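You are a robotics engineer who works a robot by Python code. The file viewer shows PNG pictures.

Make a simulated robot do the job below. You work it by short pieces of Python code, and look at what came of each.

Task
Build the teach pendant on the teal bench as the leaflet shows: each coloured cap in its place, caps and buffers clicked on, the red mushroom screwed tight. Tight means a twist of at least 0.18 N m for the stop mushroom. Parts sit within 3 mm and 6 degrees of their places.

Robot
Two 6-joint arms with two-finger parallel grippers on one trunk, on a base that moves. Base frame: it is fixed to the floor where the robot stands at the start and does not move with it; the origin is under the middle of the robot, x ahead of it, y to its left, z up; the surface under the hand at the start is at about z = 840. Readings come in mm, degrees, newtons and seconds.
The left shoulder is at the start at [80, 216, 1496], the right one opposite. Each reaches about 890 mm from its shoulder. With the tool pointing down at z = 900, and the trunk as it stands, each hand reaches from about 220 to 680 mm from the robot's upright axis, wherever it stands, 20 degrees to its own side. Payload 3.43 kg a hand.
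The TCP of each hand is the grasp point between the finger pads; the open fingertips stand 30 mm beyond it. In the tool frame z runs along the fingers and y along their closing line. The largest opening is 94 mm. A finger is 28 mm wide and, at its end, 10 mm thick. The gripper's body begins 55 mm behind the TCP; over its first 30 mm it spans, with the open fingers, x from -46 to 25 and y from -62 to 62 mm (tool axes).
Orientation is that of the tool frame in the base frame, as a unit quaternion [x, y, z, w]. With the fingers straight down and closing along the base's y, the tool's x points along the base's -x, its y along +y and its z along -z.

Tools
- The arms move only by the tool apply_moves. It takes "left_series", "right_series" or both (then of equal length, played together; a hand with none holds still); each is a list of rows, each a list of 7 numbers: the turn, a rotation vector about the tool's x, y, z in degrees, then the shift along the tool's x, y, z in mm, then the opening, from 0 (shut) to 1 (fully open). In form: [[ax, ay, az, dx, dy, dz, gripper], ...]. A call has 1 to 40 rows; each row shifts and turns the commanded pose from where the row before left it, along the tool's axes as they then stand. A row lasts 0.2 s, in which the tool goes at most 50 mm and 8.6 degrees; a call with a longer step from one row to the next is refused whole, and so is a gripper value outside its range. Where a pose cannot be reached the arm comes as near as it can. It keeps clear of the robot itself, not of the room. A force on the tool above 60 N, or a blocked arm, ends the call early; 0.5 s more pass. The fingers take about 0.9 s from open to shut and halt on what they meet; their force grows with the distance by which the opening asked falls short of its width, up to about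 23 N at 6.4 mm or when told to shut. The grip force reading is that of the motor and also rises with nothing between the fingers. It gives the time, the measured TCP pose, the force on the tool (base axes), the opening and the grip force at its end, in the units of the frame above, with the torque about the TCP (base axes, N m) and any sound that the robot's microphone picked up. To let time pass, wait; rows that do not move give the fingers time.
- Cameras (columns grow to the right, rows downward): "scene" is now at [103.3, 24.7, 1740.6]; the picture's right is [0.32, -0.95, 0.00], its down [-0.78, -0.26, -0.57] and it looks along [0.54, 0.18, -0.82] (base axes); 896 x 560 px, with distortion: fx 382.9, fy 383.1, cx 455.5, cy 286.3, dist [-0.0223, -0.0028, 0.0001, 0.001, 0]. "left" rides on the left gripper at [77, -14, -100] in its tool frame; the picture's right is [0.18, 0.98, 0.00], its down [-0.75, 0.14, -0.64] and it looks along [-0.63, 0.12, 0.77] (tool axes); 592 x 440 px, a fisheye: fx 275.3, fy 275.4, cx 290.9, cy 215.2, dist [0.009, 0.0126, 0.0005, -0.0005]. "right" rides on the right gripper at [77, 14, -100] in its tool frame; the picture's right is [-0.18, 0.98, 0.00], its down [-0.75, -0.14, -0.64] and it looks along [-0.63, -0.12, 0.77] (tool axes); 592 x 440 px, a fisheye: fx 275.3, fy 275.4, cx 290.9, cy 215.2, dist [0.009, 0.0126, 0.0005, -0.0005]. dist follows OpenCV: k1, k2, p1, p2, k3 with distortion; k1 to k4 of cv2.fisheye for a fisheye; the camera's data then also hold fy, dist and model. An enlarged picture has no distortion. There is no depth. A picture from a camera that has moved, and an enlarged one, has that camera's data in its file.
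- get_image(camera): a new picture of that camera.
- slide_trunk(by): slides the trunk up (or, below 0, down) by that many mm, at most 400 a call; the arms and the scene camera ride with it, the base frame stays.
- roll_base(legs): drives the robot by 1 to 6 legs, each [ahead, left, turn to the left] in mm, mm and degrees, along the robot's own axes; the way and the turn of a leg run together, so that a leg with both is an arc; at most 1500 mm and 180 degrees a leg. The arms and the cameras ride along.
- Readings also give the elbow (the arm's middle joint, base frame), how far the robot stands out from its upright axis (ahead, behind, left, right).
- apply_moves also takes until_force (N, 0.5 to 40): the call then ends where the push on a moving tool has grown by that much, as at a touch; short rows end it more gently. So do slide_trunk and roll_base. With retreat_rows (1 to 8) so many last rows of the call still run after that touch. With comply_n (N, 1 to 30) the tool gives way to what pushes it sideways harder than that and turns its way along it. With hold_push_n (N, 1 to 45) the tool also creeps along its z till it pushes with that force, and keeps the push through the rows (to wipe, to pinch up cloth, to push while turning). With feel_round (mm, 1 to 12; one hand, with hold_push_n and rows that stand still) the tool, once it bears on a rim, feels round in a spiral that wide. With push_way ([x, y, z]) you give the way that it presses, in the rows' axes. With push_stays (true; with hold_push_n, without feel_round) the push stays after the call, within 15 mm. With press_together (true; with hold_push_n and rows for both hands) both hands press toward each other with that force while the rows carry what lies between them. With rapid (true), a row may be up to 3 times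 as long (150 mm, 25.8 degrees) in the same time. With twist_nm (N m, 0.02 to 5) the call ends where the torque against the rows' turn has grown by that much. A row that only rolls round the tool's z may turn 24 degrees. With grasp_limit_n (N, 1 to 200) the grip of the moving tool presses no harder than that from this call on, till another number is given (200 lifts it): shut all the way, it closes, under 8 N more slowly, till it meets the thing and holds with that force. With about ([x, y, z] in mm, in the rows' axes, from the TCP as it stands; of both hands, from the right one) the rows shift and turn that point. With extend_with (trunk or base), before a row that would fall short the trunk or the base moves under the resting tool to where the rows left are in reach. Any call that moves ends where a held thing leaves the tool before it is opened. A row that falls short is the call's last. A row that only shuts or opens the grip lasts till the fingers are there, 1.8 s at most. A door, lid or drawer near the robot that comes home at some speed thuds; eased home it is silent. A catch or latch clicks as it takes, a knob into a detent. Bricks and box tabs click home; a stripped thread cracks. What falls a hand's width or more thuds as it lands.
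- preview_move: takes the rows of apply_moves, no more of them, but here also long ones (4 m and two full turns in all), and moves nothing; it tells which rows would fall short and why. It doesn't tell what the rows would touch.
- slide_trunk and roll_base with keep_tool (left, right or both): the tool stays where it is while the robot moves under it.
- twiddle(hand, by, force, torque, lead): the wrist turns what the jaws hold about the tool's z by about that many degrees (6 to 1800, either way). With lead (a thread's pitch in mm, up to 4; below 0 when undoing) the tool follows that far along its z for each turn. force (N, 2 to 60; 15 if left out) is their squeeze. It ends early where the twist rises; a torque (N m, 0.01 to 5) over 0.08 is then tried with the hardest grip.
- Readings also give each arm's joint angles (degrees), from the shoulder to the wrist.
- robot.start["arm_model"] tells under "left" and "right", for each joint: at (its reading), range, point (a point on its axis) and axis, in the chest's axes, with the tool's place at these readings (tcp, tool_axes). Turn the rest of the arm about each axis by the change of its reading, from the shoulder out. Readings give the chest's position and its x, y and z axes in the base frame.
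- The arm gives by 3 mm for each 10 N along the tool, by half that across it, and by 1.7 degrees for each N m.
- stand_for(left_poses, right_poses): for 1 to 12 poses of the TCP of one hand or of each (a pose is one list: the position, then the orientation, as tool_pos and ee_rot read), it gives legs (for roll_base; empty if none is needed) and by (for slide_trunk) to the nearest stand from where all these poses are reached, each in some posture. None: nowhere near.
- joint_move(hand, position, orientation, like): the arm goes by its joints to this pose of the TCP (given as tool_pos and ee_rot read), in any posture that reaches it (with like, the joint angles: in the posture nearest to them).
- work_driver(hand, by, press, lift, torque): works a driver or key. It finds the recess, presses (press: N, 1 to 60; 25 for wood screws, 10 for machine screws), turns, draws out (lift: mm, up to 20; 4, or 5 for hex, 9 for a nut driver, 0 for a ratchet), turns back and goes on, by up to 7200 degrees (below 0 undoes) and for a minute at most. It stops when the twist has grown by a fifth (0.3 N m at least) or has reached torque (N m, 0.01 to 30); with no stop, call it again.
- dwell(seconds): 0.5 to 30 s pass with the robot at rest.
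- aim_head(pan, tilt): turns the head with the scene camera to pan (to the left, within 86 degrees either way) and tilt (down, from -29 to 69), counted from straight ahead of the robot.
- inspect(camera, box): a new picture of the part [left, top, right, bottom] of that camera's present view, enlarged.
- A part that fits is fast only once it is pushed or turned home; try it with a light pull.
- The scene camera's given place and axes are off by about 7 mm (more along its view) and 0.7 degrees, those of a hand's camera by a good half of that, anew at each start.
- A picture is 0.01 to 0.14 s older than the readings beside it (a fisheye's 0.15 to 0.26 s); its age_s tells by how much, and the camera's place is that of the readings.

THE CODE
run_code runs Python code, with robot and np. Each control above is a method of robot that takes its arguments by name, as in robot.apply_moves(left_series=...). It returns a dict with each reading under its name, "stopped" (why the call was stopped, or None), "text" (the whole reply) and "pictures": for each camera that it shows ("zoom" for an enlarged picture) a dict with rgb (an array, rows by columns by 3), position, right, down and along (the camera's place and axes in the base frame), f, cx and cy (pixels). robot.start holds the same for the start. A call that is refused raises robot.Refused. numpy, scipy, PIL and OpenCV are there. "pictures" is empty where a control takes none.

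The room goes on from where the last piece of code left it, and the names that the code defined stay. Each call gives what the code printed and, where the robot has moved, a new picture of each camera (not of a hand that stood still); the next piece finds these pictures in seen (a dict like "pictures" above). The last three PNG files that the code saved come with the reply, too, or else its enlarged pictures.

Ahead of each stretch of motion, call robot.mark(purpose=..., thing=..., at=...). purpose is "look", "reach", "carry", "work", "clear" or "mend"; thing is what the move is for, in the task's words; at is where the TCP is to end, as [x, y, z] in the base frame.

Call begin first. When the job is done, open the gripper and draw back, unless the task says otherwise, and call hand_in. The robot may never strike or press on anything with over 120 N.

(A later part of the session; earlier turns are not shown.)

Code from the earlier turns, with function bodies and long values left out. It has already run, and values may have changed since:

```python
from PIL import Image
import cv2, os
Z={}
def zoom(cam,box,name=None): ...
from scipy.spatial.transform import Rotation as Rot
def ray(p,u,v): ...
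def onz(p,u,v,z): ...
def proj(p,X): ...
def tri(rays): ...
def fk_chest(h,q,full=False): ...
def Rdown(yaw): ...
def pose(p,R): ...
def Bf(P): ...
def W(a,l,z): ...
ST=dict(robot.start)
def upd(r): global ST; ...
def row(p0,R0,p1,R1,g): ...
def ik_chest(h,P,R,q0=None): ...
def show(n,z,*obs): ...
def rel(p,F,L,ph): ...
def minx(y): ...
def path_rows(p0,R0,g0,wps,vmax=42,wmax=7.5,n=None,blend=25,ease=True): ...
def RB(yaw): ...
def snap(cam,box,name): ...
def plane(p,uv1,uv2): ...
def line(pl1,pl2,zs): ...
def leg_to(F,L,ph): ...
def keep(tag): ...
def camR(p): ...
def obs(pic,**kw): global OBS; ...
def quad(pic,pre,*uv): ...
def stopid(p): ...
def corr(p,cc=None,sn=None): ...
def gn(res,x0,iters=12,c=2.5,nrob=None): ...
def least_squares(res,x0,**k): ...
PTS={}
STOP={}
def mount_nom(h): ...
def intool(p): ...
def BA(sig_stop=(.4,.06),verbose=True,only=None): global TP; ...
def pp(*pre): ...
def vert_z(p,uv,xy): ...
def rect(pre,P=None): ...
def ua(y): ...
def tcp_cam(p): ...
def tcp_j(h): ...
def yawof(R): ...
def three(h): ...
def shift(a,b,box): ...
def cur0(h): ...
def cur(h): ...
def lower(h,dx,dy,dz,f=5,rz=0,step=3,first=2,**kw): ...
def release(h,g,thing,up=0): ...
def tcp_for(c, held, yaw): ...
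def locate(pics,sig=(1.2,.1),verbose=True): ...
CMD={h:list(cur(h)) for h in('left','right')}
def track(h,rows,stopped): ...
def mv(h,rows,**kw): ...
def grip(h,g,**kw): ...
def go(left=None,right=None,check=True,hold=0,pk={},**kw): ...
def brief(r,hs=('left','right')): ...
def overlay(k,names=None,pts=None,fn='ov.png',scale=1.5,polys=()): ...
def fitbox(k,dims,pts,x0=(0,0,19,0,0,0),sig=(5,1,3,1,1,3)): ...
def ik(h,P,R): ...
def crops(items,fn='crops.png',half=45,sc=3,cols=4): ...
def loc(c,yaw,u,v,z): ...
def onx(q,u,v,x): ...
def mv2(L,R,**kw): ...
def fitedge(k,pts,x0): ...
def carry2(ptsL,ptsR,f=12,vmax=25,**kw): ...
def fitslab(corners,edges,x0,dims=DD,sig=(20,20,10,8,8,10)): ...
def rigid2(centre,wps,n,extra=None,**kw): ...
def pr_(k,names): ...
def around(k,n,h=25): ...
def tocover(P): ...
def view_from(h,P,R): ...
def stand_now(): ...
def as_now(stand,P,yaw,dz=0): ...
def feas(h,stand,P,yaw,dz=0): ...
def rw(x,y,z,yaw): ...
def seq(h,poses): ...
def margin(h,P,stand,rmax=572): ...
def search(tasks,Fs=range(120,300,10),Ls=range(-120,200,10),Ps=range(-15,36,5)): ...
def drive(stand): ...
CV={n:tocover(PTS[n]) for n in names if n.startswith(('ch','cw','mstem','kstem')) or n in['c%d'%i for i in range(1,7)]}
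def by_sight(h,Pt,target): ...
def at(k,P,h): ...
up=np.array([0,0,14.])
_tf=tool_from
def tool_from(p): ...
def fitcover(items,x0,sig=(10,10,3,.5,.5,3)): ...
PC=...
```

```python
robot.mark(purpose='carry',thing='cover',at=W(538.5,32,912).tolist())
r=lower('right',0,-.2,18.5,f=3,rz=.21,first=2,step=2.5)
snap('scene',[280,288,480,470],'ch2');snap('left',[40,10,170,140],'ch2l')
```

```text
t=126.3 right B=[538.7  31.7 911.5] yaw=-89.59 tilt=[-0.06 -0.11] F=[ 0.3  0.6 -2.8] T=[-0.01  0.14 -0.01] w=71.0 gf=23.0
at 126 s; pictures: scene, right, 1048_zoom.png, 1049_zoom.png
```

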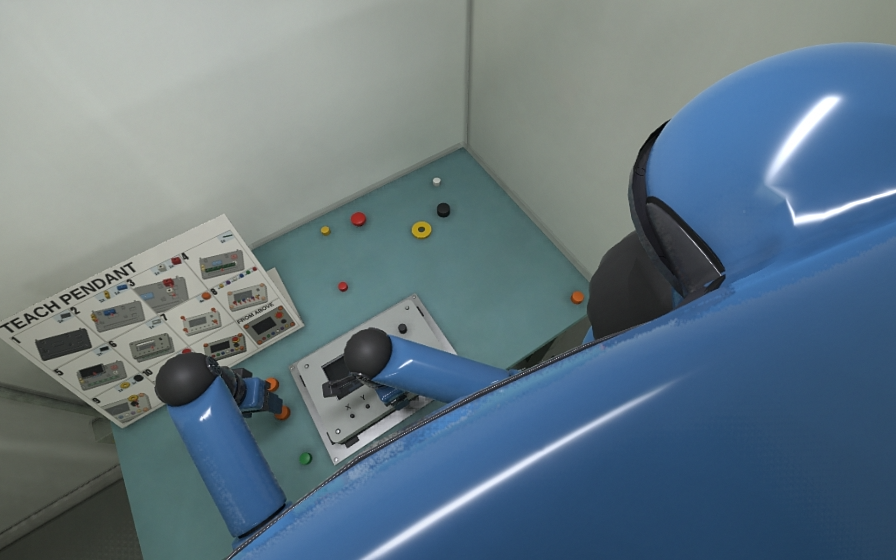

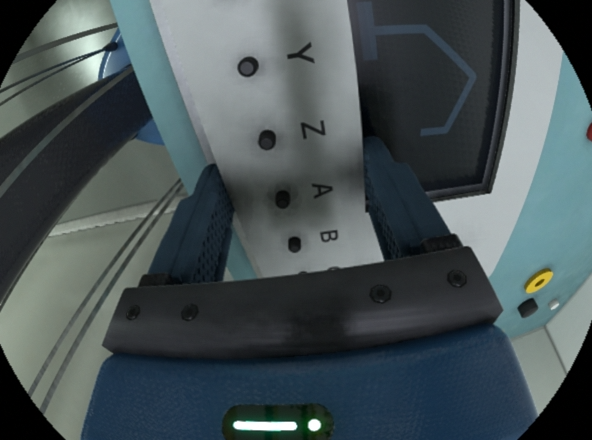

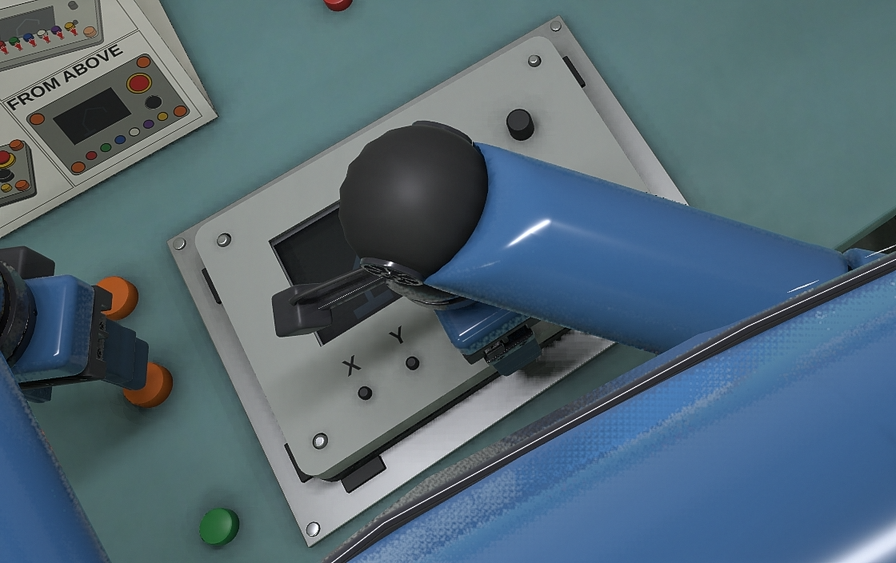

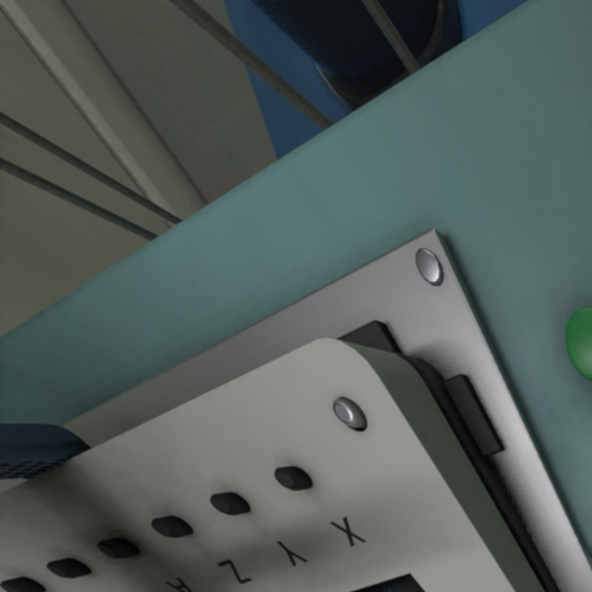

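```python
release('right',.87,'cover')
snap('left',[40,10,170,140],'ch3l');snap('scene',[280,288,480,470],'ch3');snap('left',[230,90,350,240],'lb1')
```

```text
t=127.9 right B=[539.1  32.  911.3] yaw=-89.59 tilt=[-0.02 -0.08] F=[-0.2  0.2  0.7] T=[ 0.01  0.03 -0.01] w=82.0 gf=0.0
at 128 s; pictures: scene, right, 1052_zoom.png, 1053_zoom.png, 1054_zoom.png
```

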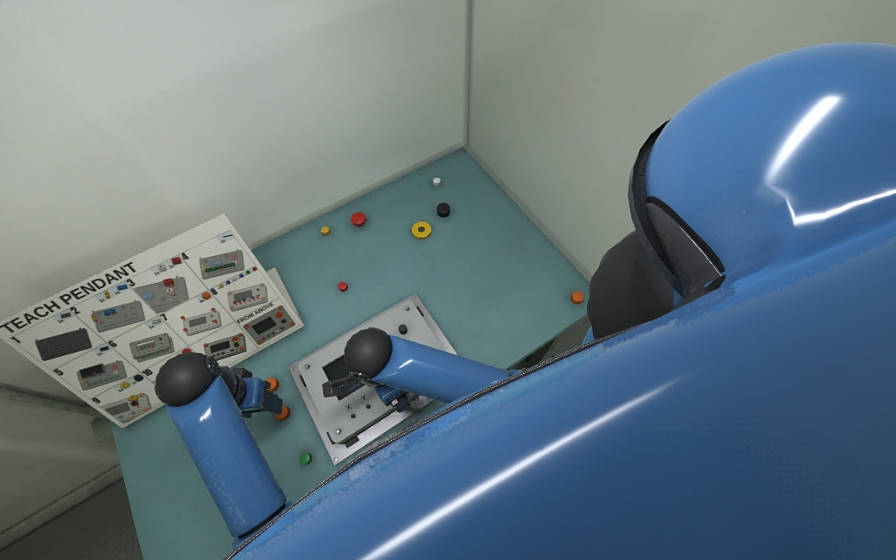

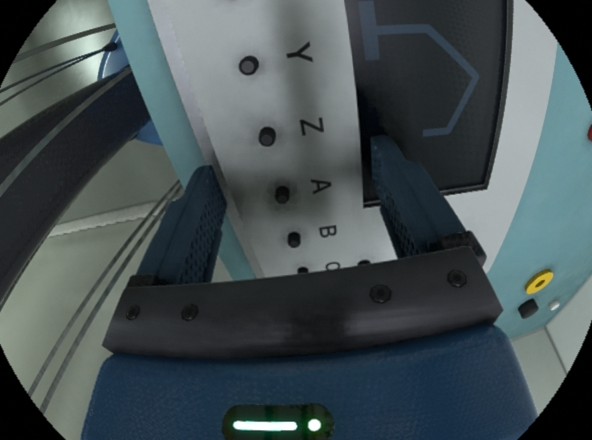

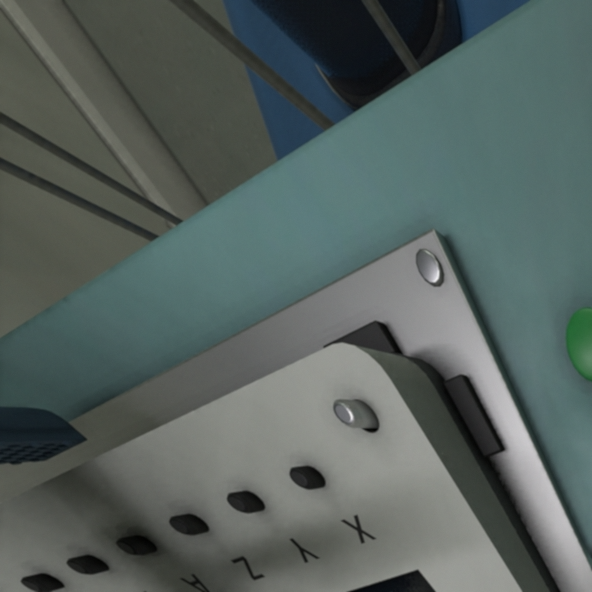

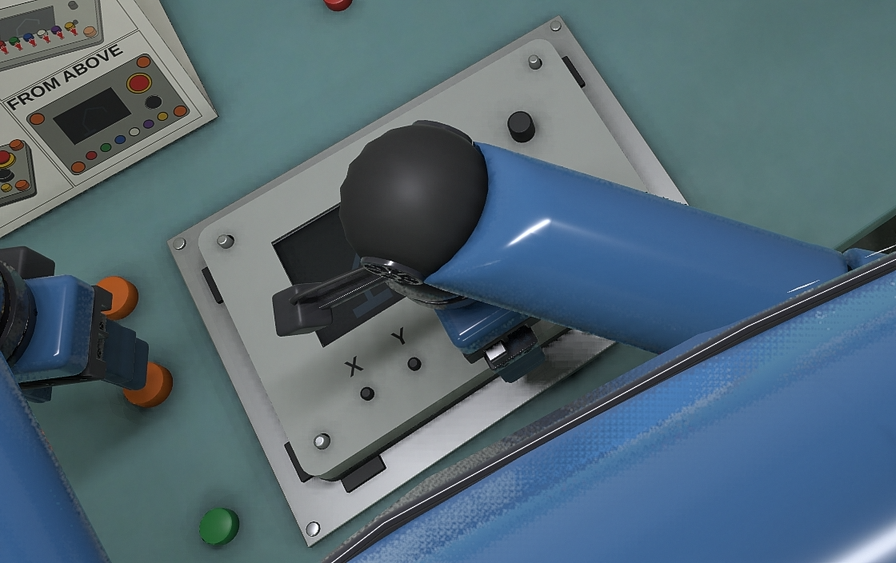

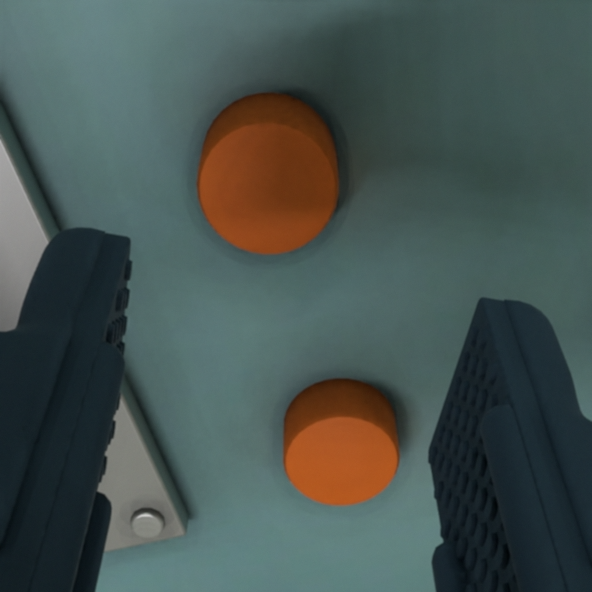

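```python
from scipy.ndimage import map_coordinates,gaussian_filter
STOP[stopid(Z['ch3l'])]=STOP[stopid(Z['ch1l'])]
obs('ch3',s1=(180,244),s2=(555,25),s4=(313,529));locate(['ch3']);obs('ch3l',s4=(428,267));obs('lb1',s1=(147,526));locate(['ch3l','lb1'])
xc,PC=fitcover([('ch3','chfl',(226,241),1),('ch3','chnl',(322,441),1),('ch3','chfr',(535,63),1),('ch3l','chnl',(361,416),1.5),('ch3l','c1',(301,476),2.5),('ch3','cwfl',(271,241),1)],[597.6,41,885,0,0,.7])
def lab(k):
    if 'lab' not in Z[k]:
        L=cv2.cvtColor(np.ascontiguousarray(Z[k]['rgb']),cv2.COLOR_RGB2LAB).astype(np.float32);Z[k]['lab']=[gaussian_filter(L[...,i],1.0) for i in range(3)]
    return Z[k]['lab']
def cyl_pts(q,c,r,h,up,skip=None,both=False):
    """outline of an upright cylinder (top centre c, up = unit axis) seen from q: angle, which rim"""
    e1=np.cross(up,[0,1,0]);e1/=np.linalg.norm(e1);e2=np.cross(up,e1);out=[]
    for a in np.radians(np.arange(0,360,6)):
        n=np.cos(a)*e1+np.sin(a)*e2;v=q['position']-(c+r*n);v=v-up*(v@up);f=v@n
        if skip is not None and skip(n,f>0): continue
        if f<=0: out.append((n,0))
        elif f>0:
            out.append((n,1))
            if both: out.append((n,0))
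    return out
def fitcyl(ks,c,r,h,frame='world',free=(1,1,0,1,1),skip=None,wL=.25,win=(3,1.2,.6),draw=None,sig=(20,20,3,2,2)):
    up=np.array([0,0,1.]) if frame=='world' else np.array([0,0,-1.])
    Q={k:(corr(Z[k]) if frame=='world' else intool(Z[k])) for k in ks};x=np.r_[c,r,h].astype(float);x0=x.copy();fi=np.nonzero(free)[0]
    for w in win:
        M=[]
        for k in ks:
            q=Q[k];pts=cyl_pts(q,x[:3],x[3],x[4],up,skip);N=np.array([p[0] for p in pts]);Bm=np.array([p[1] for p in pts])[:,None]
            P=x[:3]+x[3]*N-Bm*x[4]*up;U=proj(q,P);T=proj(q,P+np.cross(up,N)*.1)-U;pxmm=np.linalg.norm(T,axis=1).max()*10
            nr=np.stack([T[:,1],-T[:,0]],1);nr/=np.linalg.norm(nr,axis=1)[:,None]
            s=np.arange(-max(w*pxmm,2.5),max(w*pxmm,2.5)+.01,.25);S=U[:,None]+nr[:,None]*s[None,:,None];H,Wd=Z[k]['rgb'].shape[:2]
            pr=[map_coordinates(ch,[S[...,1],S[...,0]],order=1,mode='nearest') for ch in lab(k)]
            g=np.sqrt(sum(wt*np.gradient(p_,axis=1)**2 for wt,p_ in zip((wL,1,1),pr)));i=g.argmax(1);gm=g.max(1)
            ok=(i>0)&(i<len(s)-1)&(gm>.25*np.median(gm))&(U[:,0]>3)&(U[:,0]<Wd-4)&(U[:,1]>3)&(U[:,1]<H-4)
            M.append((k,N[ok],Bm[ok],(U+nr*s[i][:,None])[ok],nr[ok],pxmm))
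        def res(y):
            z=x.copy();z[fi]=y
            return np.r_[np.concatenate([np.sum((proj(Q[k],z[:3]+z[3]*N-Bm*z[4]*up)-E)*nr,1)/max(.1*pm,.5) for k,N,Bm,E,nr,pm in M]),(y-x0[fi])/np.array(sig)[fi]]
        s_=gn(res,x[fi],iters=8,c=1.5,nrob=sum(len(m[1]) for m in M));x[fi]=s_.x
    e=np.abs(s_.fun[:-len(fi)])
    if draw:
        T=[]
        for k,N,Bm,E,nr,pm in M:
            u0=proj(Q[k],x[:3]-up*x[4]/2)[0];hf=pm*(x[3]+x[4]/2)*1.5;sc=180/hf;A=np.array([[sc,0,180-sc*u0[0]],[0,sc,180-sc*u0[1]]])
            im=cv2.warpAffine(np.ascontiguousarray(Z[k]['rgb']),A,(360,360),flags=cv2.INTER_CUBIC);im=(255*(im/255.)**.7).astype(np.uint8)
            for u in proj(Q[k],x[:3]+x[3]*N-Bm*x[4]*up): cv2.circle(im,tuple(map(int,(sc*(u-u0)+180).round())),1,(0,255,255),-1)
            T.append(im)
        DR.extend(T)
    print(ks,frame,(Bf(x[:3]) if frame=='world' else x[:3]).round(2),'r %.2f h %.2f'%(x[3],x[4]),'n',len(e),'med',np.median(e).round(2),'bad',int((e>3).sum()))
    return x
DR=[]
def showDR(fn='fit.png'):
    global DR
    while len(DR)>3 and len(DR)%3: DR.append(DR[0]*0)
    Image.fromarray(np.vstack([np.hstack(DR[i:i+3]) for i in range(0,len(DR),3)])).save(fn);DR=[]
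q=corr(Z['lb1']);BZ=841.8
b3=fitcyl(['lb1'],onz(q,269,188,855.5),13.6,13.7,draw=1);b2=fitcyl(['lb1'],onz(q,341,461,855.5),13.6,13.7,draw=1)
b1=fitcyl(['cv2','cover','r2'],PTS['buf1'],13.6,13.7,free=(1,1,1,1,1),draw=1);b4=fitcyl(['caps2','lcaps'],PTS['buf4'],13.6,13.7,free=(1,1,1,1,1),draw=1)
showDR()
```

```text
locate [-0.05  0.01 -0.04 -0.   -0.01  0.01] rms 0.4 worst ('ch3', 's1') 0.5
locate [ 0.06 -1.05 -0.03  0.04  0.    0.  ] rms 0.29 worst ('lb1', 's1') 0.4
cover [597.88  40.85 887.74   0.17  -0.18   0.48] res [ 0.2  0.2  0.3  0.2  0.2  0.2  0.6  0.6 -1.8  1.  -0.3  1.1]
['lb1'] world [626.94 254.64 855.5 ] r 13.77 h 14.34 n 60 med 0.37 bad 0
['lb1'] world [696.09 253.5  855.5 ] r 13.69 h 14.92 n 60 med 0.49 bad 0
['cv2', 'cover', 'r2'] world [ 497.89 -441.54  856.1 ] r 13.67 h 14.69 n 180 med 0.55 bad 0
['caps2', 'lcaps'] world [513.29 388.32 855.83] r 13.74 h 14.75 n 120 med 0.49 bad 0
at 128 s; pictures: fit.png
```

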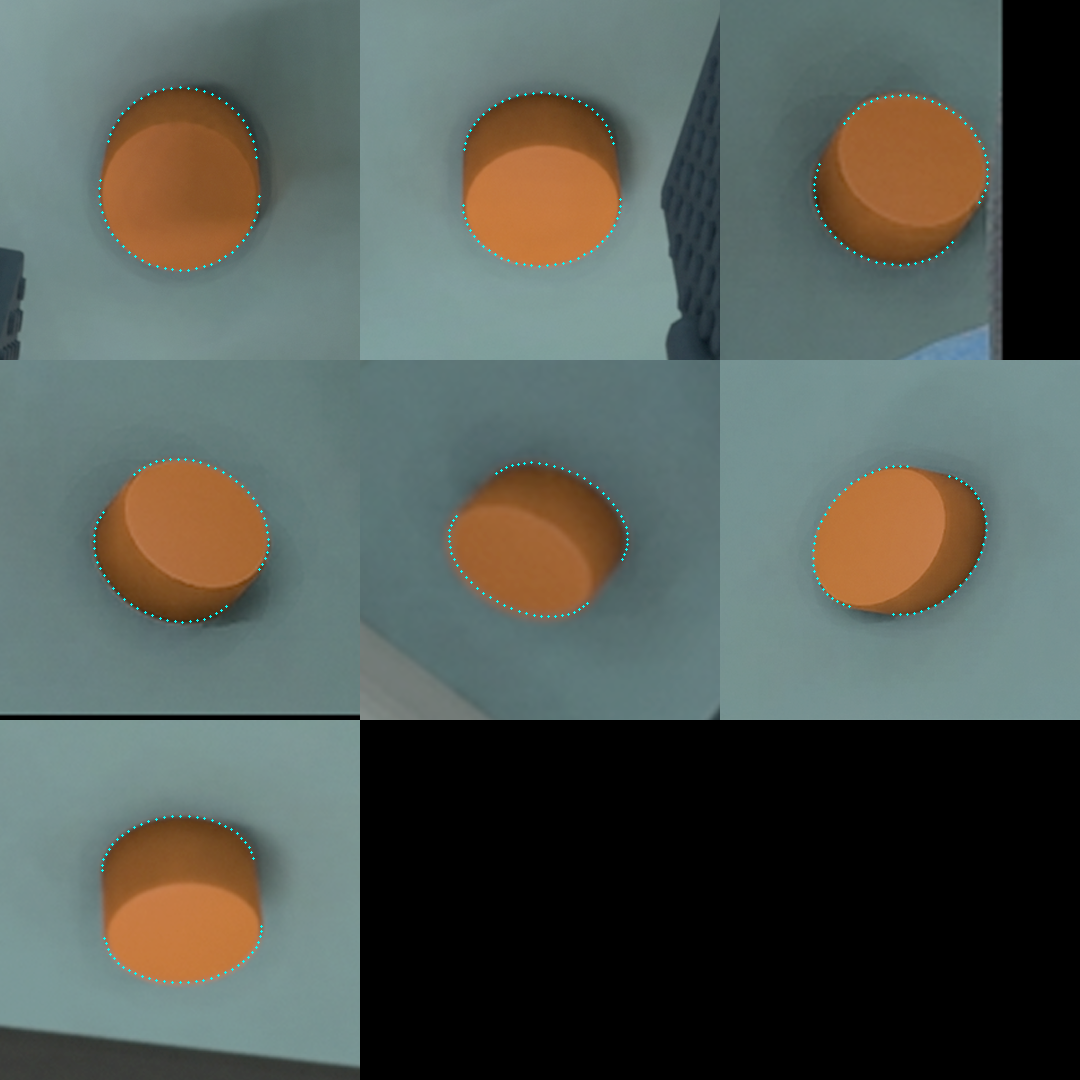

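```python
snap('left',[95,0,185,90],'j1');snap('left',[130,90,220,180],'j2');snap('scene',[325,400,425,462],'j3')
for k in('j1','j2'): STOP[stopid(Z[k])]=STOP[stopid(Z['lb1'])]
def rr(z,hu=95.3,hv=140,rad=12,c=None):
    c=np.array([597.7,41.0]) if c is None else c;o=[]
    for su,sv,a0 in((1,1,0),(-1,1,90),(-1,-1,180),(1,-1,270)):
        for a in np.radians(np.arange(a0,a0+91,15)): o.append(loc(c,.7,su*(hu-rad)+rad*np.cos(a),sv*(hv-rad)+rad*np.sin(a),z))
    o=np.array(o);return np.concatenate([np.linspace(o[i],o[(i+1)%len(o)],8) for i in range(len(o))])
T=[]
for k in('j1','j2'):
    im=(255*(Z[k]['rgb']/255.)**.5).astype(np.uint8).copy();p=corr(Z[k])
    for z,col in((885.6,(255,0,0)),(860.3,(0,255,0))):
        P=rr(z);P=P[(P-p['position'])@p['along']>30]
        for u in proj(p,P)[::1]:
            if abs(u).max()<2000: cv2.circle(im,tuple(map(int,u.round())),1,col,-1)
    T.append(im)
Image.fromarray(np.hstack(T)).save('j.png');Image.fromarray((255*(Z['j3']['rgb']/255.)**.55).astype(np.uint8)).save('j3.png')
```

```text
at 128 s; pictures: j.png, j3.png
```

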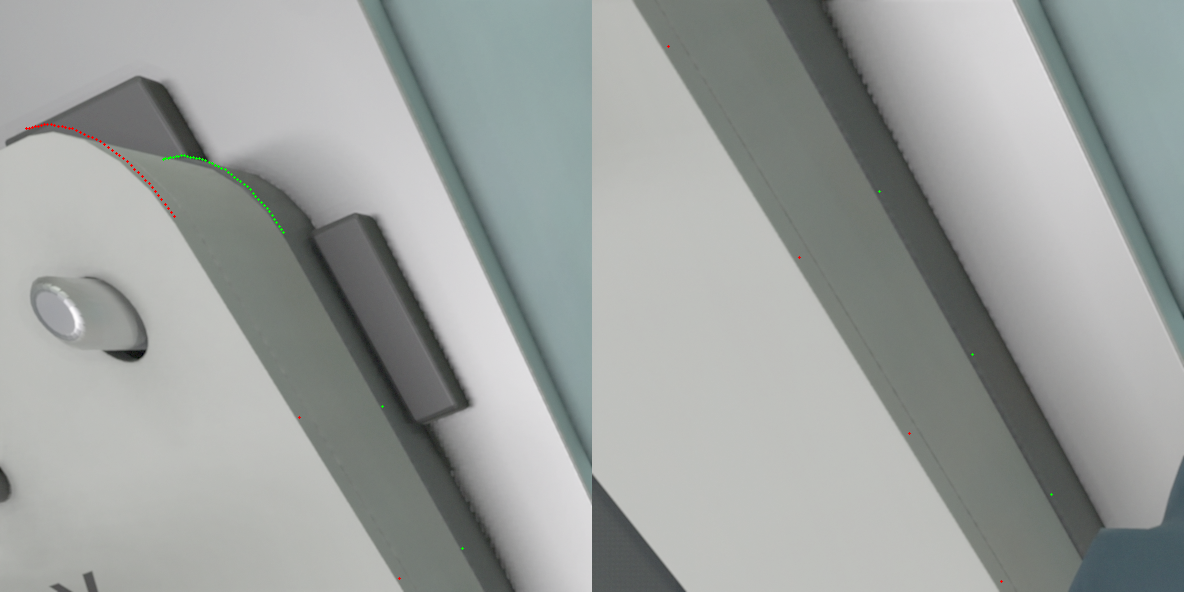

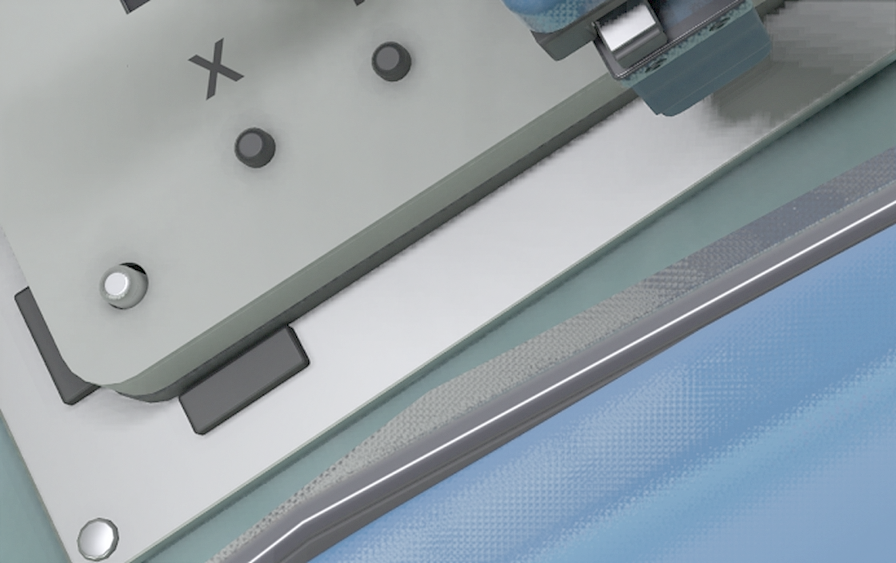

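```python
UP=np.array([0,0,1.])
def fr_pts(q,c,rt,rb,h,up=UP,step=8):
    e1=np.cross(up,[0,1,0]);e1/=np.linalg.norm(e1);e2=np.cross(up,e1)
    a=np.radians(np.arange(0,360,step));N=np.cos(a)[:,None]*e1+np.sin(a)[:,None]*e2
    al=np.arctan2(rb-rt,h);Ns=N*np.cos(al)+up*np.sin(al);v=q['position']-(c+rt*N)
    return N,(np.sum(v*Ns,1)>0).astype(float)[:,None]
def fr_xyz(x,N,Bm,up=UP): return x[:3]+(x[3]+(x[4]-x[3])*Bm)*N-Bm*x[5]*up
def find_edges(k,q,P,Tg,w,wL=.5,pol=0):
    U=proj(q,P);T=proj(q,P+Tg*.1)-U;pm=Z[k]['f']/np.maximum((P-q['position'])@q['along'],20);pm=float(np.median(pm))
    nr=np.stack([T[:,1],-T[:,0]],1);nr/=np.linalg.norm(nr,axis=1)[:,None]+1e-12
    hw=max(w*pm,2.5);s=np.arange(-hw,hw+.01,.25);S=U[:,None]+nr[:,None]*s[None,:,None];H,Wd=Z[k]['rgb'].shape[:2]
    pr=[map_coordinates(ch,[S[...,1],S[...,0]],order=1,mode='nearest') for ch in lab(k)]
    g=np.sqrt(sum(wt*np.gradient(p_,axis=1)**2 for wt,p_ in zip((wL,1,1),pr)));i=g.argmax(1);gm=g.max(1)
    ok=(i>0)&(i<len(s)-1)&(gm>.2*np.median(gm))&(U[:,0]>3)&(U[:,0]<Wd-4)&(U[:,1]>3)&(U[:,1]<H-4)
    return ok,U+nr*s[i][:,None],nr,pm
def tile(k,q,P,c,rad,E=None,size=270):
    u0=proj(q,c)[0];hf=np.abs(proj(q,P)-u0).max()*1.35 if rad is None else rad;sc=size/2/hf
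    A=np.array([[sc,0,size/2-sc*u0[0]],[0,sc,size/2-sc*u0[1]]])
    im=cv2.warpAffine(np.ascontiguousarray(Z[k]['rgb']),A,(size,size),flags=cv2.INTER_CUBIC);im=(255*(im/255.)**.7).astype(np.uint8)
    for u in proj(q,P): cv2.circle(im,tuple(map(int,(sc*(u-u0)+size/2).round())),1,(0,255,255),-1)
    DR.append(im)
def showDR(fn='fit.png',cols=4):
    global DR
    if not DR: return
    while len(DR)>cols and len(DR)%cols: DR.append(DR[0]*0)
    Image.fromarray(np.vstack([np.hstack(DR[i:i+cols]) for i in range(0,len(DR),cols)])).save(fn);DR=[]
def fitfr(ks,x0,free=(1,1,0,1,1,1),frame='world',sig=(20,20,3,2,2,2),win=(2,1,.5),keepf=None,wL=.5,draw=True,tie=False,name=''):
    up=UP if frame=='world' else -UP;Q={k:(corr(Z[k]) if frame=='world' else intool(Z[k])) for k in ks};x=np.array(x0,float);x0=x.copy();fi=np.nonzero(free)[0]
    def full(y):
        z=x.copy();z[fi]=y
        if tie: z[4]=z[3]
        return z
    for w in win:
        M=[]
        for k in ks:
            N,Bm=fr_pts(Q[k],x[:3],*x[3:],up,step=5);P=fr_xyz(x,N,Bm,up);ok,E,nr,pm=find_edges(k,Q[k],P,np.cross(up,N),w,wL)
            if keepf is not None: ok&=keepf(Q[k],P,N,Bm)
            M.append((k,N[ok],Bm[ok],E[ok],nr[ok],pm))
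        def res(y): z=full(y);return np.r_[np.concatenate([np.sum((proj(Q[k],fr_xyz(z,N,Bm,up))-E)*nr,1)/max(.1*pm,.5) for k,N,Bm,E,nr,pm in M]),(y-x0[fi])/np.array(sig)[fi]]
        s_=gn(res,x[fi],iters=8,c=1.5,nrob=sum(len(m[1]) for m in M));x=full(s_.x)
    e=np.abs(s_.fun[:-len(fi)])
    if draw:
        for k,N,Bm,E,nr,pm in M: tile(k,Q[k],fr_xyz(x,N,Bm,up),x[:3]-up*x[5]/2,None)
    print(name,frame,(Bf(x[:3]) if frame=='world' else x[:3]).round(2),'rt,rb,h',x[3:].round(2),'n',len(e),'med',np.median(e).round(2),'bad',int((e>3).sum()));return x
for n in('c3','c4','c5'):
    x=fitfr(['cg1','cv1'],np.r_[PTS[n],2.7,4,6.1],free=(1,1,1,1,1,1),name=n,draw=n=='c4');print('  ',tocover(x[:3]))
x=fitfr(['cv1','cv2','cover2'],np.r_[PTS['kstem'],3.3,4.9,8.1],free=(1,1,1,1,1,1),name='kstem');print('  ',tocover(x[:3]))
x=fitfr(['cv2','cover2','cover','r2'],np.r_[PTS['mstem'],7,8.3,15],free=(1,1,1,1,1,1),name='mstem');print('  ',tocover(x[:3]))
x=fitfr(['ch1m','dl7b','dr4'],np.r_[PTS['s1'],4,4.5,2.5],free=(0,0,0,1,1,1),name='s1')
showDR()
```

```text
c3 world [ 616.43 -348.2   869.79] rt,rb,h [3.71 4.04 5.71] n 143 med 0.47 bad 0
   [-67.69  15.98   3.25]
c4 world [ 650.19 -347.44  871.69] rt,rb,h [3.45 3.9  6.18] n 144 med 0.46 bad 0
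   [-67.43 -17.78   5.16]
c5 world [ 684.04 -346.88  872.38] rt,rb,h [3.44 3.82 6.28] n 144 med 0.45 bad 0
   [-67.36 -51.64   5.84]
kstem world [ 719.89 -302.95  874.98] rt,rb,h [4.51 4.93 7.87] n 216 med 0.52 bad 0
   [-23.96 -88.13   8.44]
mstem world [ 718.62 -242.69  884.35] rt,rb,h [ 8.61  8.89 16.62] n 288 med 0.49 bad 0
   [ 36.31 -87.74  17.81]
s1 world [707.96 199.58 850.38] rt,rb,h [3.82 3.85 2.48] n 165 med 1.34 bad 40
at 128 s; pictures: fit.png
```

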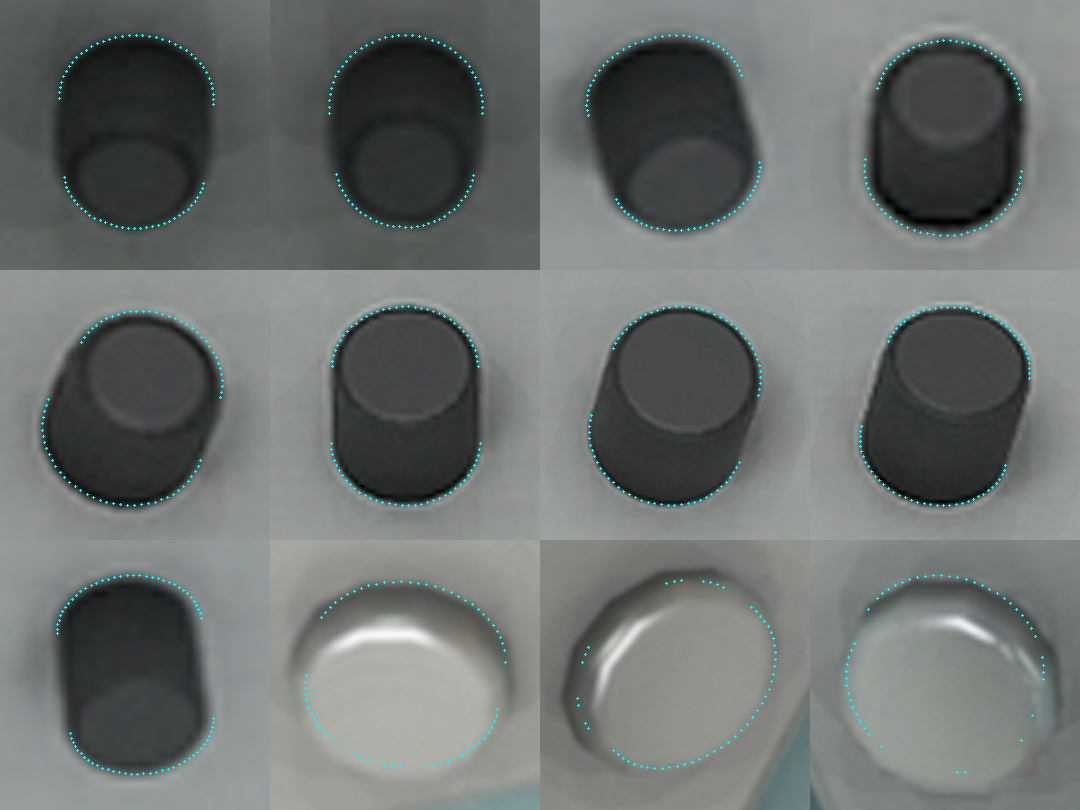

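```python
COV=np.array([597.88,40.85,886.2,.48])
def cw(u,v,z=0): return loc(COV[:2],COV[3],u,v,COV[2]+z)
KEYV=[84.9,50.9,16.95,-16.95,-50.9,-84.9]
LM={'c%d'%(i+1):(-67.3,v,6.2,3.45,3.85,6.2) for i,v in enumerate(KEYV)}
LM['kstem']=(-24,-87.9,7.9,4.5,4.9,7.9);LM['mstem']=(35.8,-87.9,16.6,8.6,8.9,16.6)
LINES={'wn':((-23.85,-34),(-23.85,94)),'wf':((59.8,-34),(59.8,94)),'wl':((-21,96.6),(57,96.6)),'wr':((-21,-36.6),(57,-36.6)),
       'on':((-95.2,-120),(-95.2,120)),'of':((95.2,-120),(95.2,120)),'ol':((-76,139.9),(76,139.9)),'or':((-76,-139.9),(76,-139.9))}
def hit_box(o,D,lo,hi):
    with np.errstate(divide='ignore',invalid='ignore'):
        t0=(np.array(lo)-o)/D;t1=(np.array(hi)-o)/D
    a=np.minimum(t0,t1).max(1);b=np.maximum(t0,t1).min(1);return (a<b)&(a<1)&(b>0)
def unhidden(p,P,w,held=None):
    Pt,Rt=_tf(p);o=intool(p)['position'];D=(P-Pt)@Rt-o;m=hit_box(o,D,(-60,-66,-140),(28,66,-51))
    for s in(1,-1):
        for y1,z0,z1 in((14,-5,32),(21,-60,3)):
            ys=sorted((s*(w/2-2),s*(w/2+y1)));m|=hit_box(o,D,(-17,ys[0],z0),(17,ys[1],z1))
    if held is not None: m|=hit_box(o,D,held[0],held[1])
    u=proj(Z['s0'+p['cam']]|{k:corr(p)[k] for k in('position','right','down','along')},P)
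    return ~m&(u[:,0]>4)&(u[:,0]<588)&(u[:,1]>4)&(u[:,1]<436)&(np.hypot(u[:,0]-291,u[:,1]-215)<305)
BOXES=[(40,20,210,190),(195,0,365,170),(350,10,520,180),(40,150,210,320),(205,130,375,300),(360,140,530,310)]
NLOC=[0]
def autoloc(h,held=None,skip=(),draw=False,win=(3,1.2,.5),sig=(1.5,.12)):
    NLOC[0]+=1;ks=[]
    for i,b_ in enumerate(BOXES): k='L%d_%d'%(NLOC[0],i);snap(h,b_,k);ks.append(k)
    for k in [k for k in Z if k.startswith('L%d_'%(NLOC[0]-3))]: Z[k]['rgb']=None;Z[k].pop('lab',None)
    sid=stopid(Z[ks[0]]);STOP[sid]=np.zeros(6);wd=ST[h+'_grip_width'];x=np.zeros(6)
    for w in win:
        M=[]
        for k in ks:
            q=corr(Z[k]);Ps=[];Ts=[];Ns=[]
            for n,l in LM.items():
                if n in skip: continue
                xx=np.r_[cw(*l[:3]),l[3:]];N,Bm=fr_pts(q,xx[:3],*xx[3:]);Ps.append(fr_xyz(xx,N,Bm));Ts.append(np.cross(UP,N));Ns+=[n]*len(N)
            for n,(a,b_) in LINES.items():
                if n in skip: continue
                A,Bq=cw(*a),cw(*b_);m=int(np.linalg.norm(Bq-A)/4);Ps.append(np.linspace(A,Bq,m));Ts.append(np.tile((Bq-A)/np.linalg.norm(Bq-A),(m,1)));Ns+=[n]*m
            P=np.concatenate(Ps);Tg=np.concatenate(Ts);Ns=np.array(Ns);v=unhidden(Z[k],P,wd,held)&((P-q['position'])@q['along']>30)
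            for n,l in LM.items():   # hidden behind another landmark
                if n in skip: continue
                c=cw(*l[:3]);t=(c[2]-l[5]/2-P[:,2])/(q['position'][2]-P[:,2]);X=P+t[:,None]*(q['position']-P)
                v&=~((np.linalg.norm((X-c)[:,:2],axis=1)<l[4]+l[5]*.6+1)&(Ns!=n))
            u=proj(q,P);v&=(u[:,0]>6)&(u[:,0]<586)&(u[:,1]>6)&(u[:,1]<586)
            if v.sum()<3: continue
            ok,E,nr,pm=find_edges(k,q,P[v],Tg[v],w,1.);M.append((k,P[v][ok],E[ok],nr[ok],pm,Ns[v][ok]))
        def res(y): return np.r_[np.concatenate([np.sum((proj(corr(Z[k],sn=y),P)-E)*nr,1)/max(.15*pm,.7)/2 for k,P,E,nr,pm,_ in M]),y/np.r_[[sig[0]]*3,[sig[1]]*3]]
        s=gn(res,x,iters=9,c=.6,nrob=sum(len(m[1]) for m in M));x=s.x;STOP[sid]=x
    e=s.fun[:-6]*.3;nm=np.concatenate([m[5] for m in M]);Pt,Rt=_tf(Z[ks[0]])
    print('loc',h,Bf(Pt).round(2),'yaw %.2f'%yawof(Rt),'tilt',(Bf(Rt[:,2])[:2]*57.3).round(2),'d',x.round(2),{str(n):(int((nm==n).sum()),round(float(np.median(np.abs(e[nm==n]))),2)) for n in np.unique(nm)})
    if draw:
        T=[]
        for k,P,E,nr,pm,_ in M:
            im=(255*(Z[k]['rgb']/255.)**.7).astype(np.uint8).copy()
            for u in proj(corr(Z[k]),P): cv2.circle(im,tuple(map(int,u.round())),2,(255,0,0),-1)
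            T.append(cv2.resize(im,(330,330),interpolation=cv2.INTER_AREA))
        while len(T)%3: T.append(T[0]*0)
        Image.fromarray(np.vstack([np.hstack(T[i:i+3]) for i in range(0,len(T),3)])).save('loc.png')
    return Pt,Rt,ks
Pt,Rt,ks=autoloc('right',draw=True);print(Bf(cur('right')[0]))
Pt,Rt,ks=autoloc('left');print(Bf(cur('left')[0]),Bf(tool_from(Z['lb1'])[0]))
```

```text
loc right [538.73  32.33 910.88] yaw -89.40 tilt [-0.09  0.01] d [ 0.06 -0.97 -0.39  0.04  0.01 -0.08] {'c2': (38, 0.18), 'c3': (79, 0.1), 'c4': (44, 0.17), 'c5': (25, 0.15), 'of': (24, 0.14), 'on': (40, 0.04), 'wf': (35, 0.16), 'wn': (54, 0.24), 'wr': (6, 0.21)}
[539.07  32.03 911.27]
loc left [626.   260.68 949.5 ] yaw -25.09 tilt [-0.12  0.28] d [-0.17 -0.23 -0.78  0.15  0.27  0.18] {'c1': (45, 0.05), 'c2': (45, 0.05), 'c3': (41, 0.1), 'mstem': (17, 0.12), 'ol': (40, 0.06), 'on': (18, 0.05), 'wf': (5, 0.16), 'wl': (35, 0.0), 'wn': (57, 0.11), 'wr': (15, 0.05)}
[625.96 259.61 949.55] [626.   260.68 949.5 ]
at 128 s; pictures: loc.png
```

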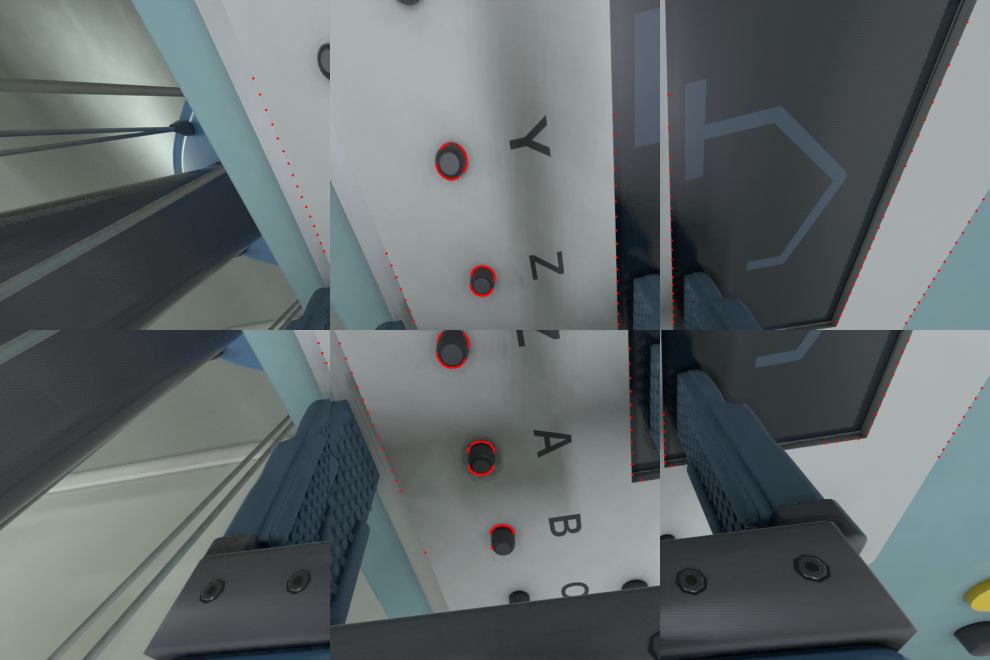

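```python
Pc=Bf(Pt);locate(['ch3l','lb1']);print('left by screws',Bf(tool_from(Z['lb1'])[0]),'by cover',Pc)
pr=Bf(CMD['right'][0]);B1,B3=Bf(b1[:3]),Bf(b3[:3]);ZB=874.5
robot.mark(purpose='reach',thing='orange buffers',at=W(B3[0],B3[1],ZB).tolist())
r=go(right=[(W(pr[0],pr[1],948),RB(-89.5),.87),(W(615,-270,948),RB(-89),.5),(W(B1[0],B1[1],925),RB(-89),.5),(W(B1[0],B1[1],ZB),RB(-89),.5)],left=[(W(B3[0],B3[1],915),RB(-25),.5),(W(B3[0],B3[1],ZB),RB(-25),.5)],pk=dict(vmax=40,blend=40))
```

```text
locate [ 0.06 -1.05 -0.03  0.04  0.    0.  ] rms 0.29 worst ('lb1', 's1') 0.4
left by screws [625.94 260.33 948.55] by cover [626.   260.68 949.5 ]
t=131.8 left B=[626.5 257.4 873.6] yaw=-25.10 tilt=[-0.02 -0.1 ] F=[-0.5 -0.8 -0.2] T=[ 0.02 -0.02  0.  ] w=46.9 gf=0.0 right B=[ 495.3 -442.8  871.7] yaw=-89.28 tilt=[0.06 0.11] F=[-0.6  0.7 -0.3] T=[ 0.01  0.04 -0.06] w=47.0 gf=0.1 
 miss {'left': (array([-0.4,  2.8, -0.9]), array([ 0.1 , -0.02,  0.1 ])), 'right': (array([-2.6, -1.2, -2.8]), array([-0.06,  0.11,  0.28]))}
at 132 s; pictures: scene, right, left
```

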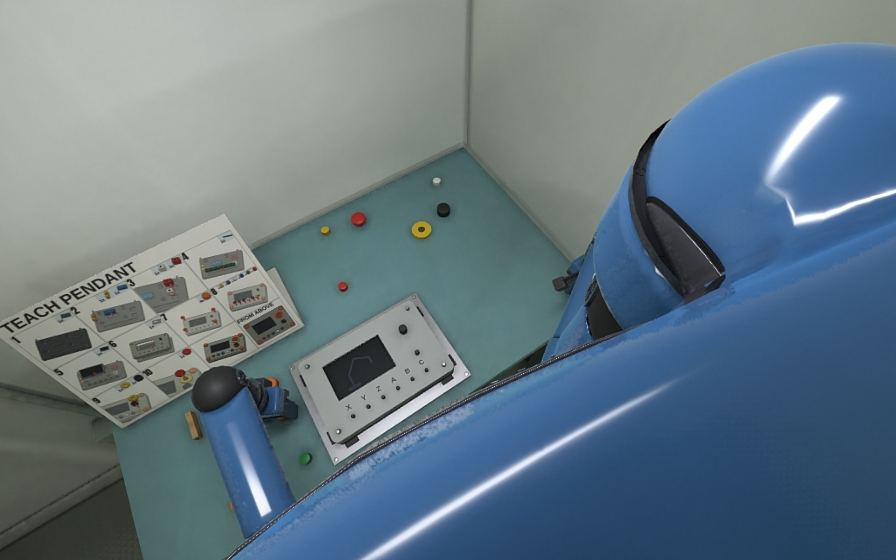

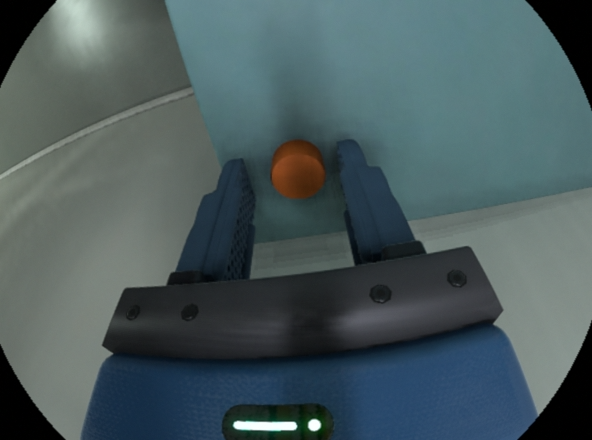

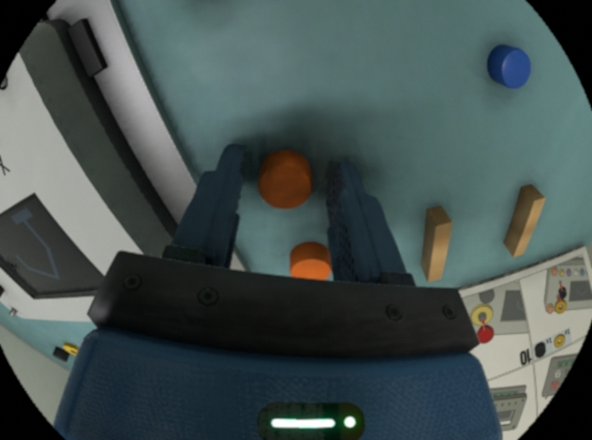

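```python
COV[2]=885.7
RB_,HB=13.72,14.7
def inhand(h,r,hh,z0,held=False,name='',rt=None,x0=(0,0),fixz=False,wL=.25,box=(235,110,350,225)):
    k='in_'+h;snap(h,box,k);Z[k].pop('lab',None)
    keepf=(lambda q,P,N,Bm:np.abs(N[:,1])<.6) if held else None
    x=fitfr([k],[x0[0],x0[1],z0,rt or r,r,hh],free=(1,1,0 if fixz else 1,0,0,0),frame='tool',win=((1.5,1,.5) if held else (5,2,1,.5)),keepf=keepf,wL=wL,sig=(20,20,3,2,2,2),name=name or h);return x
xl=inhand('left',RB_,HB,18);xr=inhand('right',RB_,HB,16);showDR()
```

```text
left tool [-0.72 -1.76 17.08] rt,rb,h [13.72 13.72 14.7 ] n 72 med 0.48 bad 0
right tool [ 1.35  2.45 20.23] rt,rb,h [13.72 13.72 14.7 ] n 72 med 0.49 bad 1
at 132 s; pictures: fit.png
```

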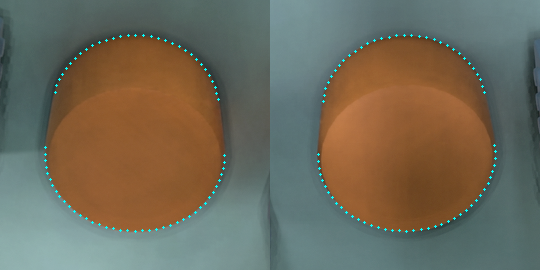

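```python
robot.mark(purpose='reach',thing='orange buffers',at=ST['left_tool_pos'])
r=mv2([[0,0,0,-.7,-1.7,-1,.42],[0,0,0,0,0,0,0]],[[0,0,0,1.3,2.4,1.5,.42],[0,0,0,0,0,0,0]])
xl=inhand('left',RB_,HB,18,held=True);xr=inhand('right',RB_,HB,18.7,held=True);showDR()
```

```text
t=133.0 left B=[625.9 254.7 874.9] yaw=-25.10 tilt=[-0.02 -0.1 ] F=[0.3 0.6 0.2] T=[ 0.    0.01 -0.01] w=26.6 gf=22.9 right B=[ 499.1 -441.7  870.6] yaw=-88.96 tilt=[-0.02  0.05] F=[ 0.4  0.1 -0.1] T=[-0.02 -0.    0.  ] w=27.1 gf=23.2 
left tool [-0.85 -0.35 16.82] rt,rb,h [13.72 13.72 14.7 ] n 30 med 0.18 bad 0
right tool [ 0.26  0.02 14.34] rt,rb,h [13.72 13.72 14.7 ] n 30 med 0.2 bad 0
at 133 s; pictures: scene, right, left, fit.png
```

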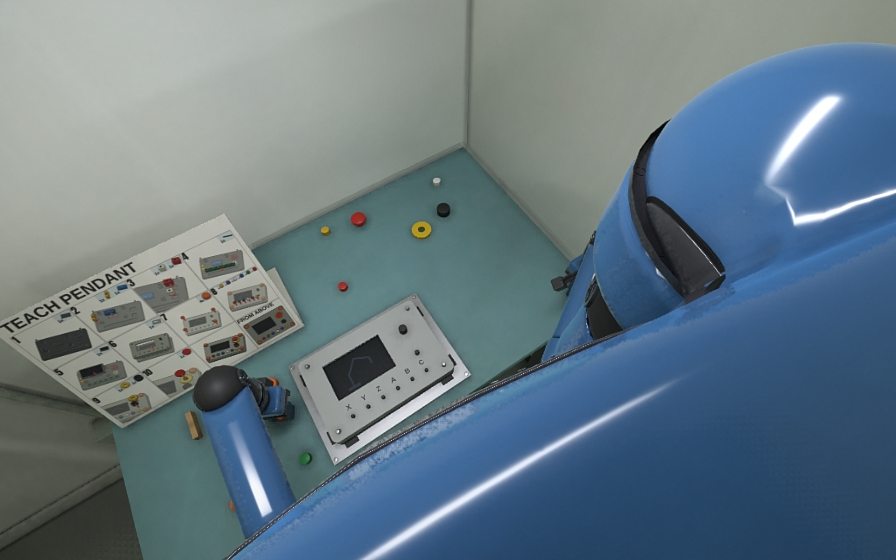

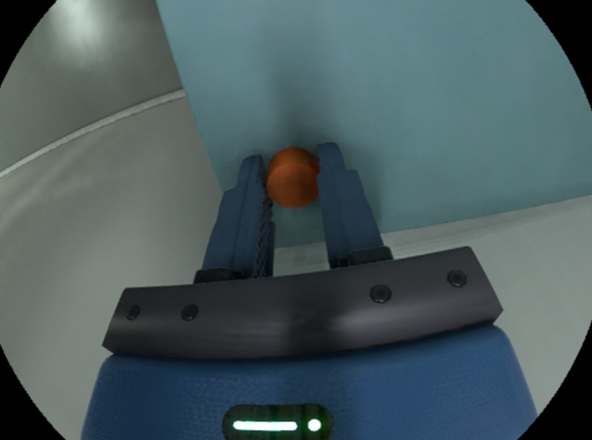

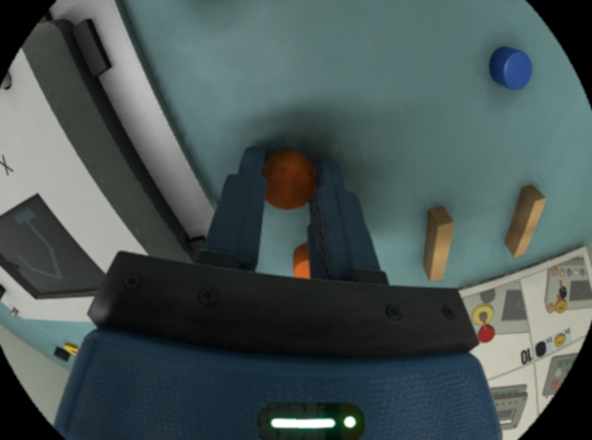

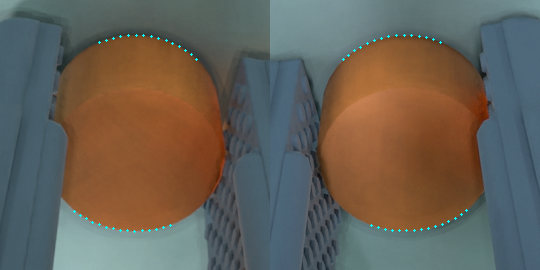

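```python
PNL,PNR,PFL,PFR=[Bf(PTS[n]) for n in('pnl','pnr','pfl','pfr')]
tl=tcp_for(PNL,xl,-25);tr=tcp_for(PNR,xr,-89);pl=Bf(CMD['left'][0]);pr=Bf(CMD['right'][0])
robot.mark(purpose='carry',thing='orange buffers',at=W(tl[0],tl[1],934).tolist())
r=go(left=[(W(pl[0],pl[1],948),RB(-25),0),(W(tl[0],tl[1],950),RB(-25),0),(W(tl[0],tl[1],934),RB(-25),0)],
     right=[(W(pr[0]+10,pr[1],925),RB(-89),0),(W(620,-270,948),RB(-89),0),(W(tr[0]+15,tr[1]-15,950),RB(-89),0),(W(tr[0],tr[1],945),RB(-89),0),(W(tr[0],tr[1],932),RB(-89),0)],pk=dict(vmax=35,blend=30),hold=2)
def heldbox(x): return ((x[0]-x[4]-1,x[1]-x[4]-1,x[2]-1),(x[0]+x[4]+1,x[1]+x[4]+1,x[2]+x[5]+1))
def aim(h,x,target,skip=(),draw=False):
    """offset (tool frame) from the held part's bottom centre to the target point"""
    x=inhand(h,x[4],x[5],x[2],held=True,x0=x[:2],rt=x[3])
    Pt,Rt,ks=autoloc(h,held=heldbox(x),skip=skip,draw=draw)
    d=Rt.T@(np.array(target)-Pt)-np.r_[x[:2],x[2]+x[5]];dw=Bf(Rt@d);print('  offset tool',d.round(2),'bench',dw.round(2));return x,dw,Rt
xl,dl_,_=aim('left',xl,PTS['pnl'],draw=True);xr,dr_,_=aim('right',xr,PTS['pnr']);showDR()
```

```text
t=136.7 left B=[518.8 162.3 931.7] yaw=-24.67 tilt=[-0.05  0.03] F=[-0.  -0.4  0.8] T=[-0.   -0.01  0.01] w=26.6 gf=23.0 right B=[523.1 -82.3 933.1] yaw=-88.95 tilt=[-0.06  0.11] F=[-0.3  0.7 -0.3] T=[-0.02  0.01  0.01] w=27.1 gf=22.6 
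 miss {'left': (array([ 0.5, -0.3, -2.3]), array([-0.  ,  0.06, -0.33])), 'right': (array([ 0.8, -0.4,  1.1]), array([ 0.05,  0.11, -0.05]))}
left tool [-0.83 -0.38 16.78] rt,rb,h [13.72 13.72 14.7 ] n 30 med 0.17 bad 0
loc left [519.56 161.88 929.16] yaw -24.70 tilt [-0.04 -0.01] d [-0.36 -1.56  1.55  0.06  0.03  0.07] {'c2': (73, 0.05), 'c3': (56, 0.05), 'c4': (22, 0.05), 'on': (108, 0.05), 'or': (1, 0.05), 'wl': (3, 0.0), 'wn': (1, 0.4)}
  offset tool [1.43 0.15 2.58] bench [-1.23  0.73 -2.58]
right tool [ 0.3   0.01 14.29] rt,rb,h [13.72 13.72 14.7 ] n 30 med 0.35 bad 0
loc right [522.58 -81.86 931.42] yaw -88.83 tilt [-0.16 -0.09] d [-0.79 -1.33  0.75 -0.04  0.03 -0.14] {'c5': (45, 0.13), 'c6': (45, 0.06), 'kstem': (64, 0.12), 'mstem': (45, 0.11), 'of': (6, 0.49), 'on': (18, 0.03), 'or': (50, 0.05)}
  offset tool [-0.04 -0.16  7.34] bench [-0.18 -0.06 -7.34]
at 137 s; pictures: scene, right, left, loc.png, fit.png
```

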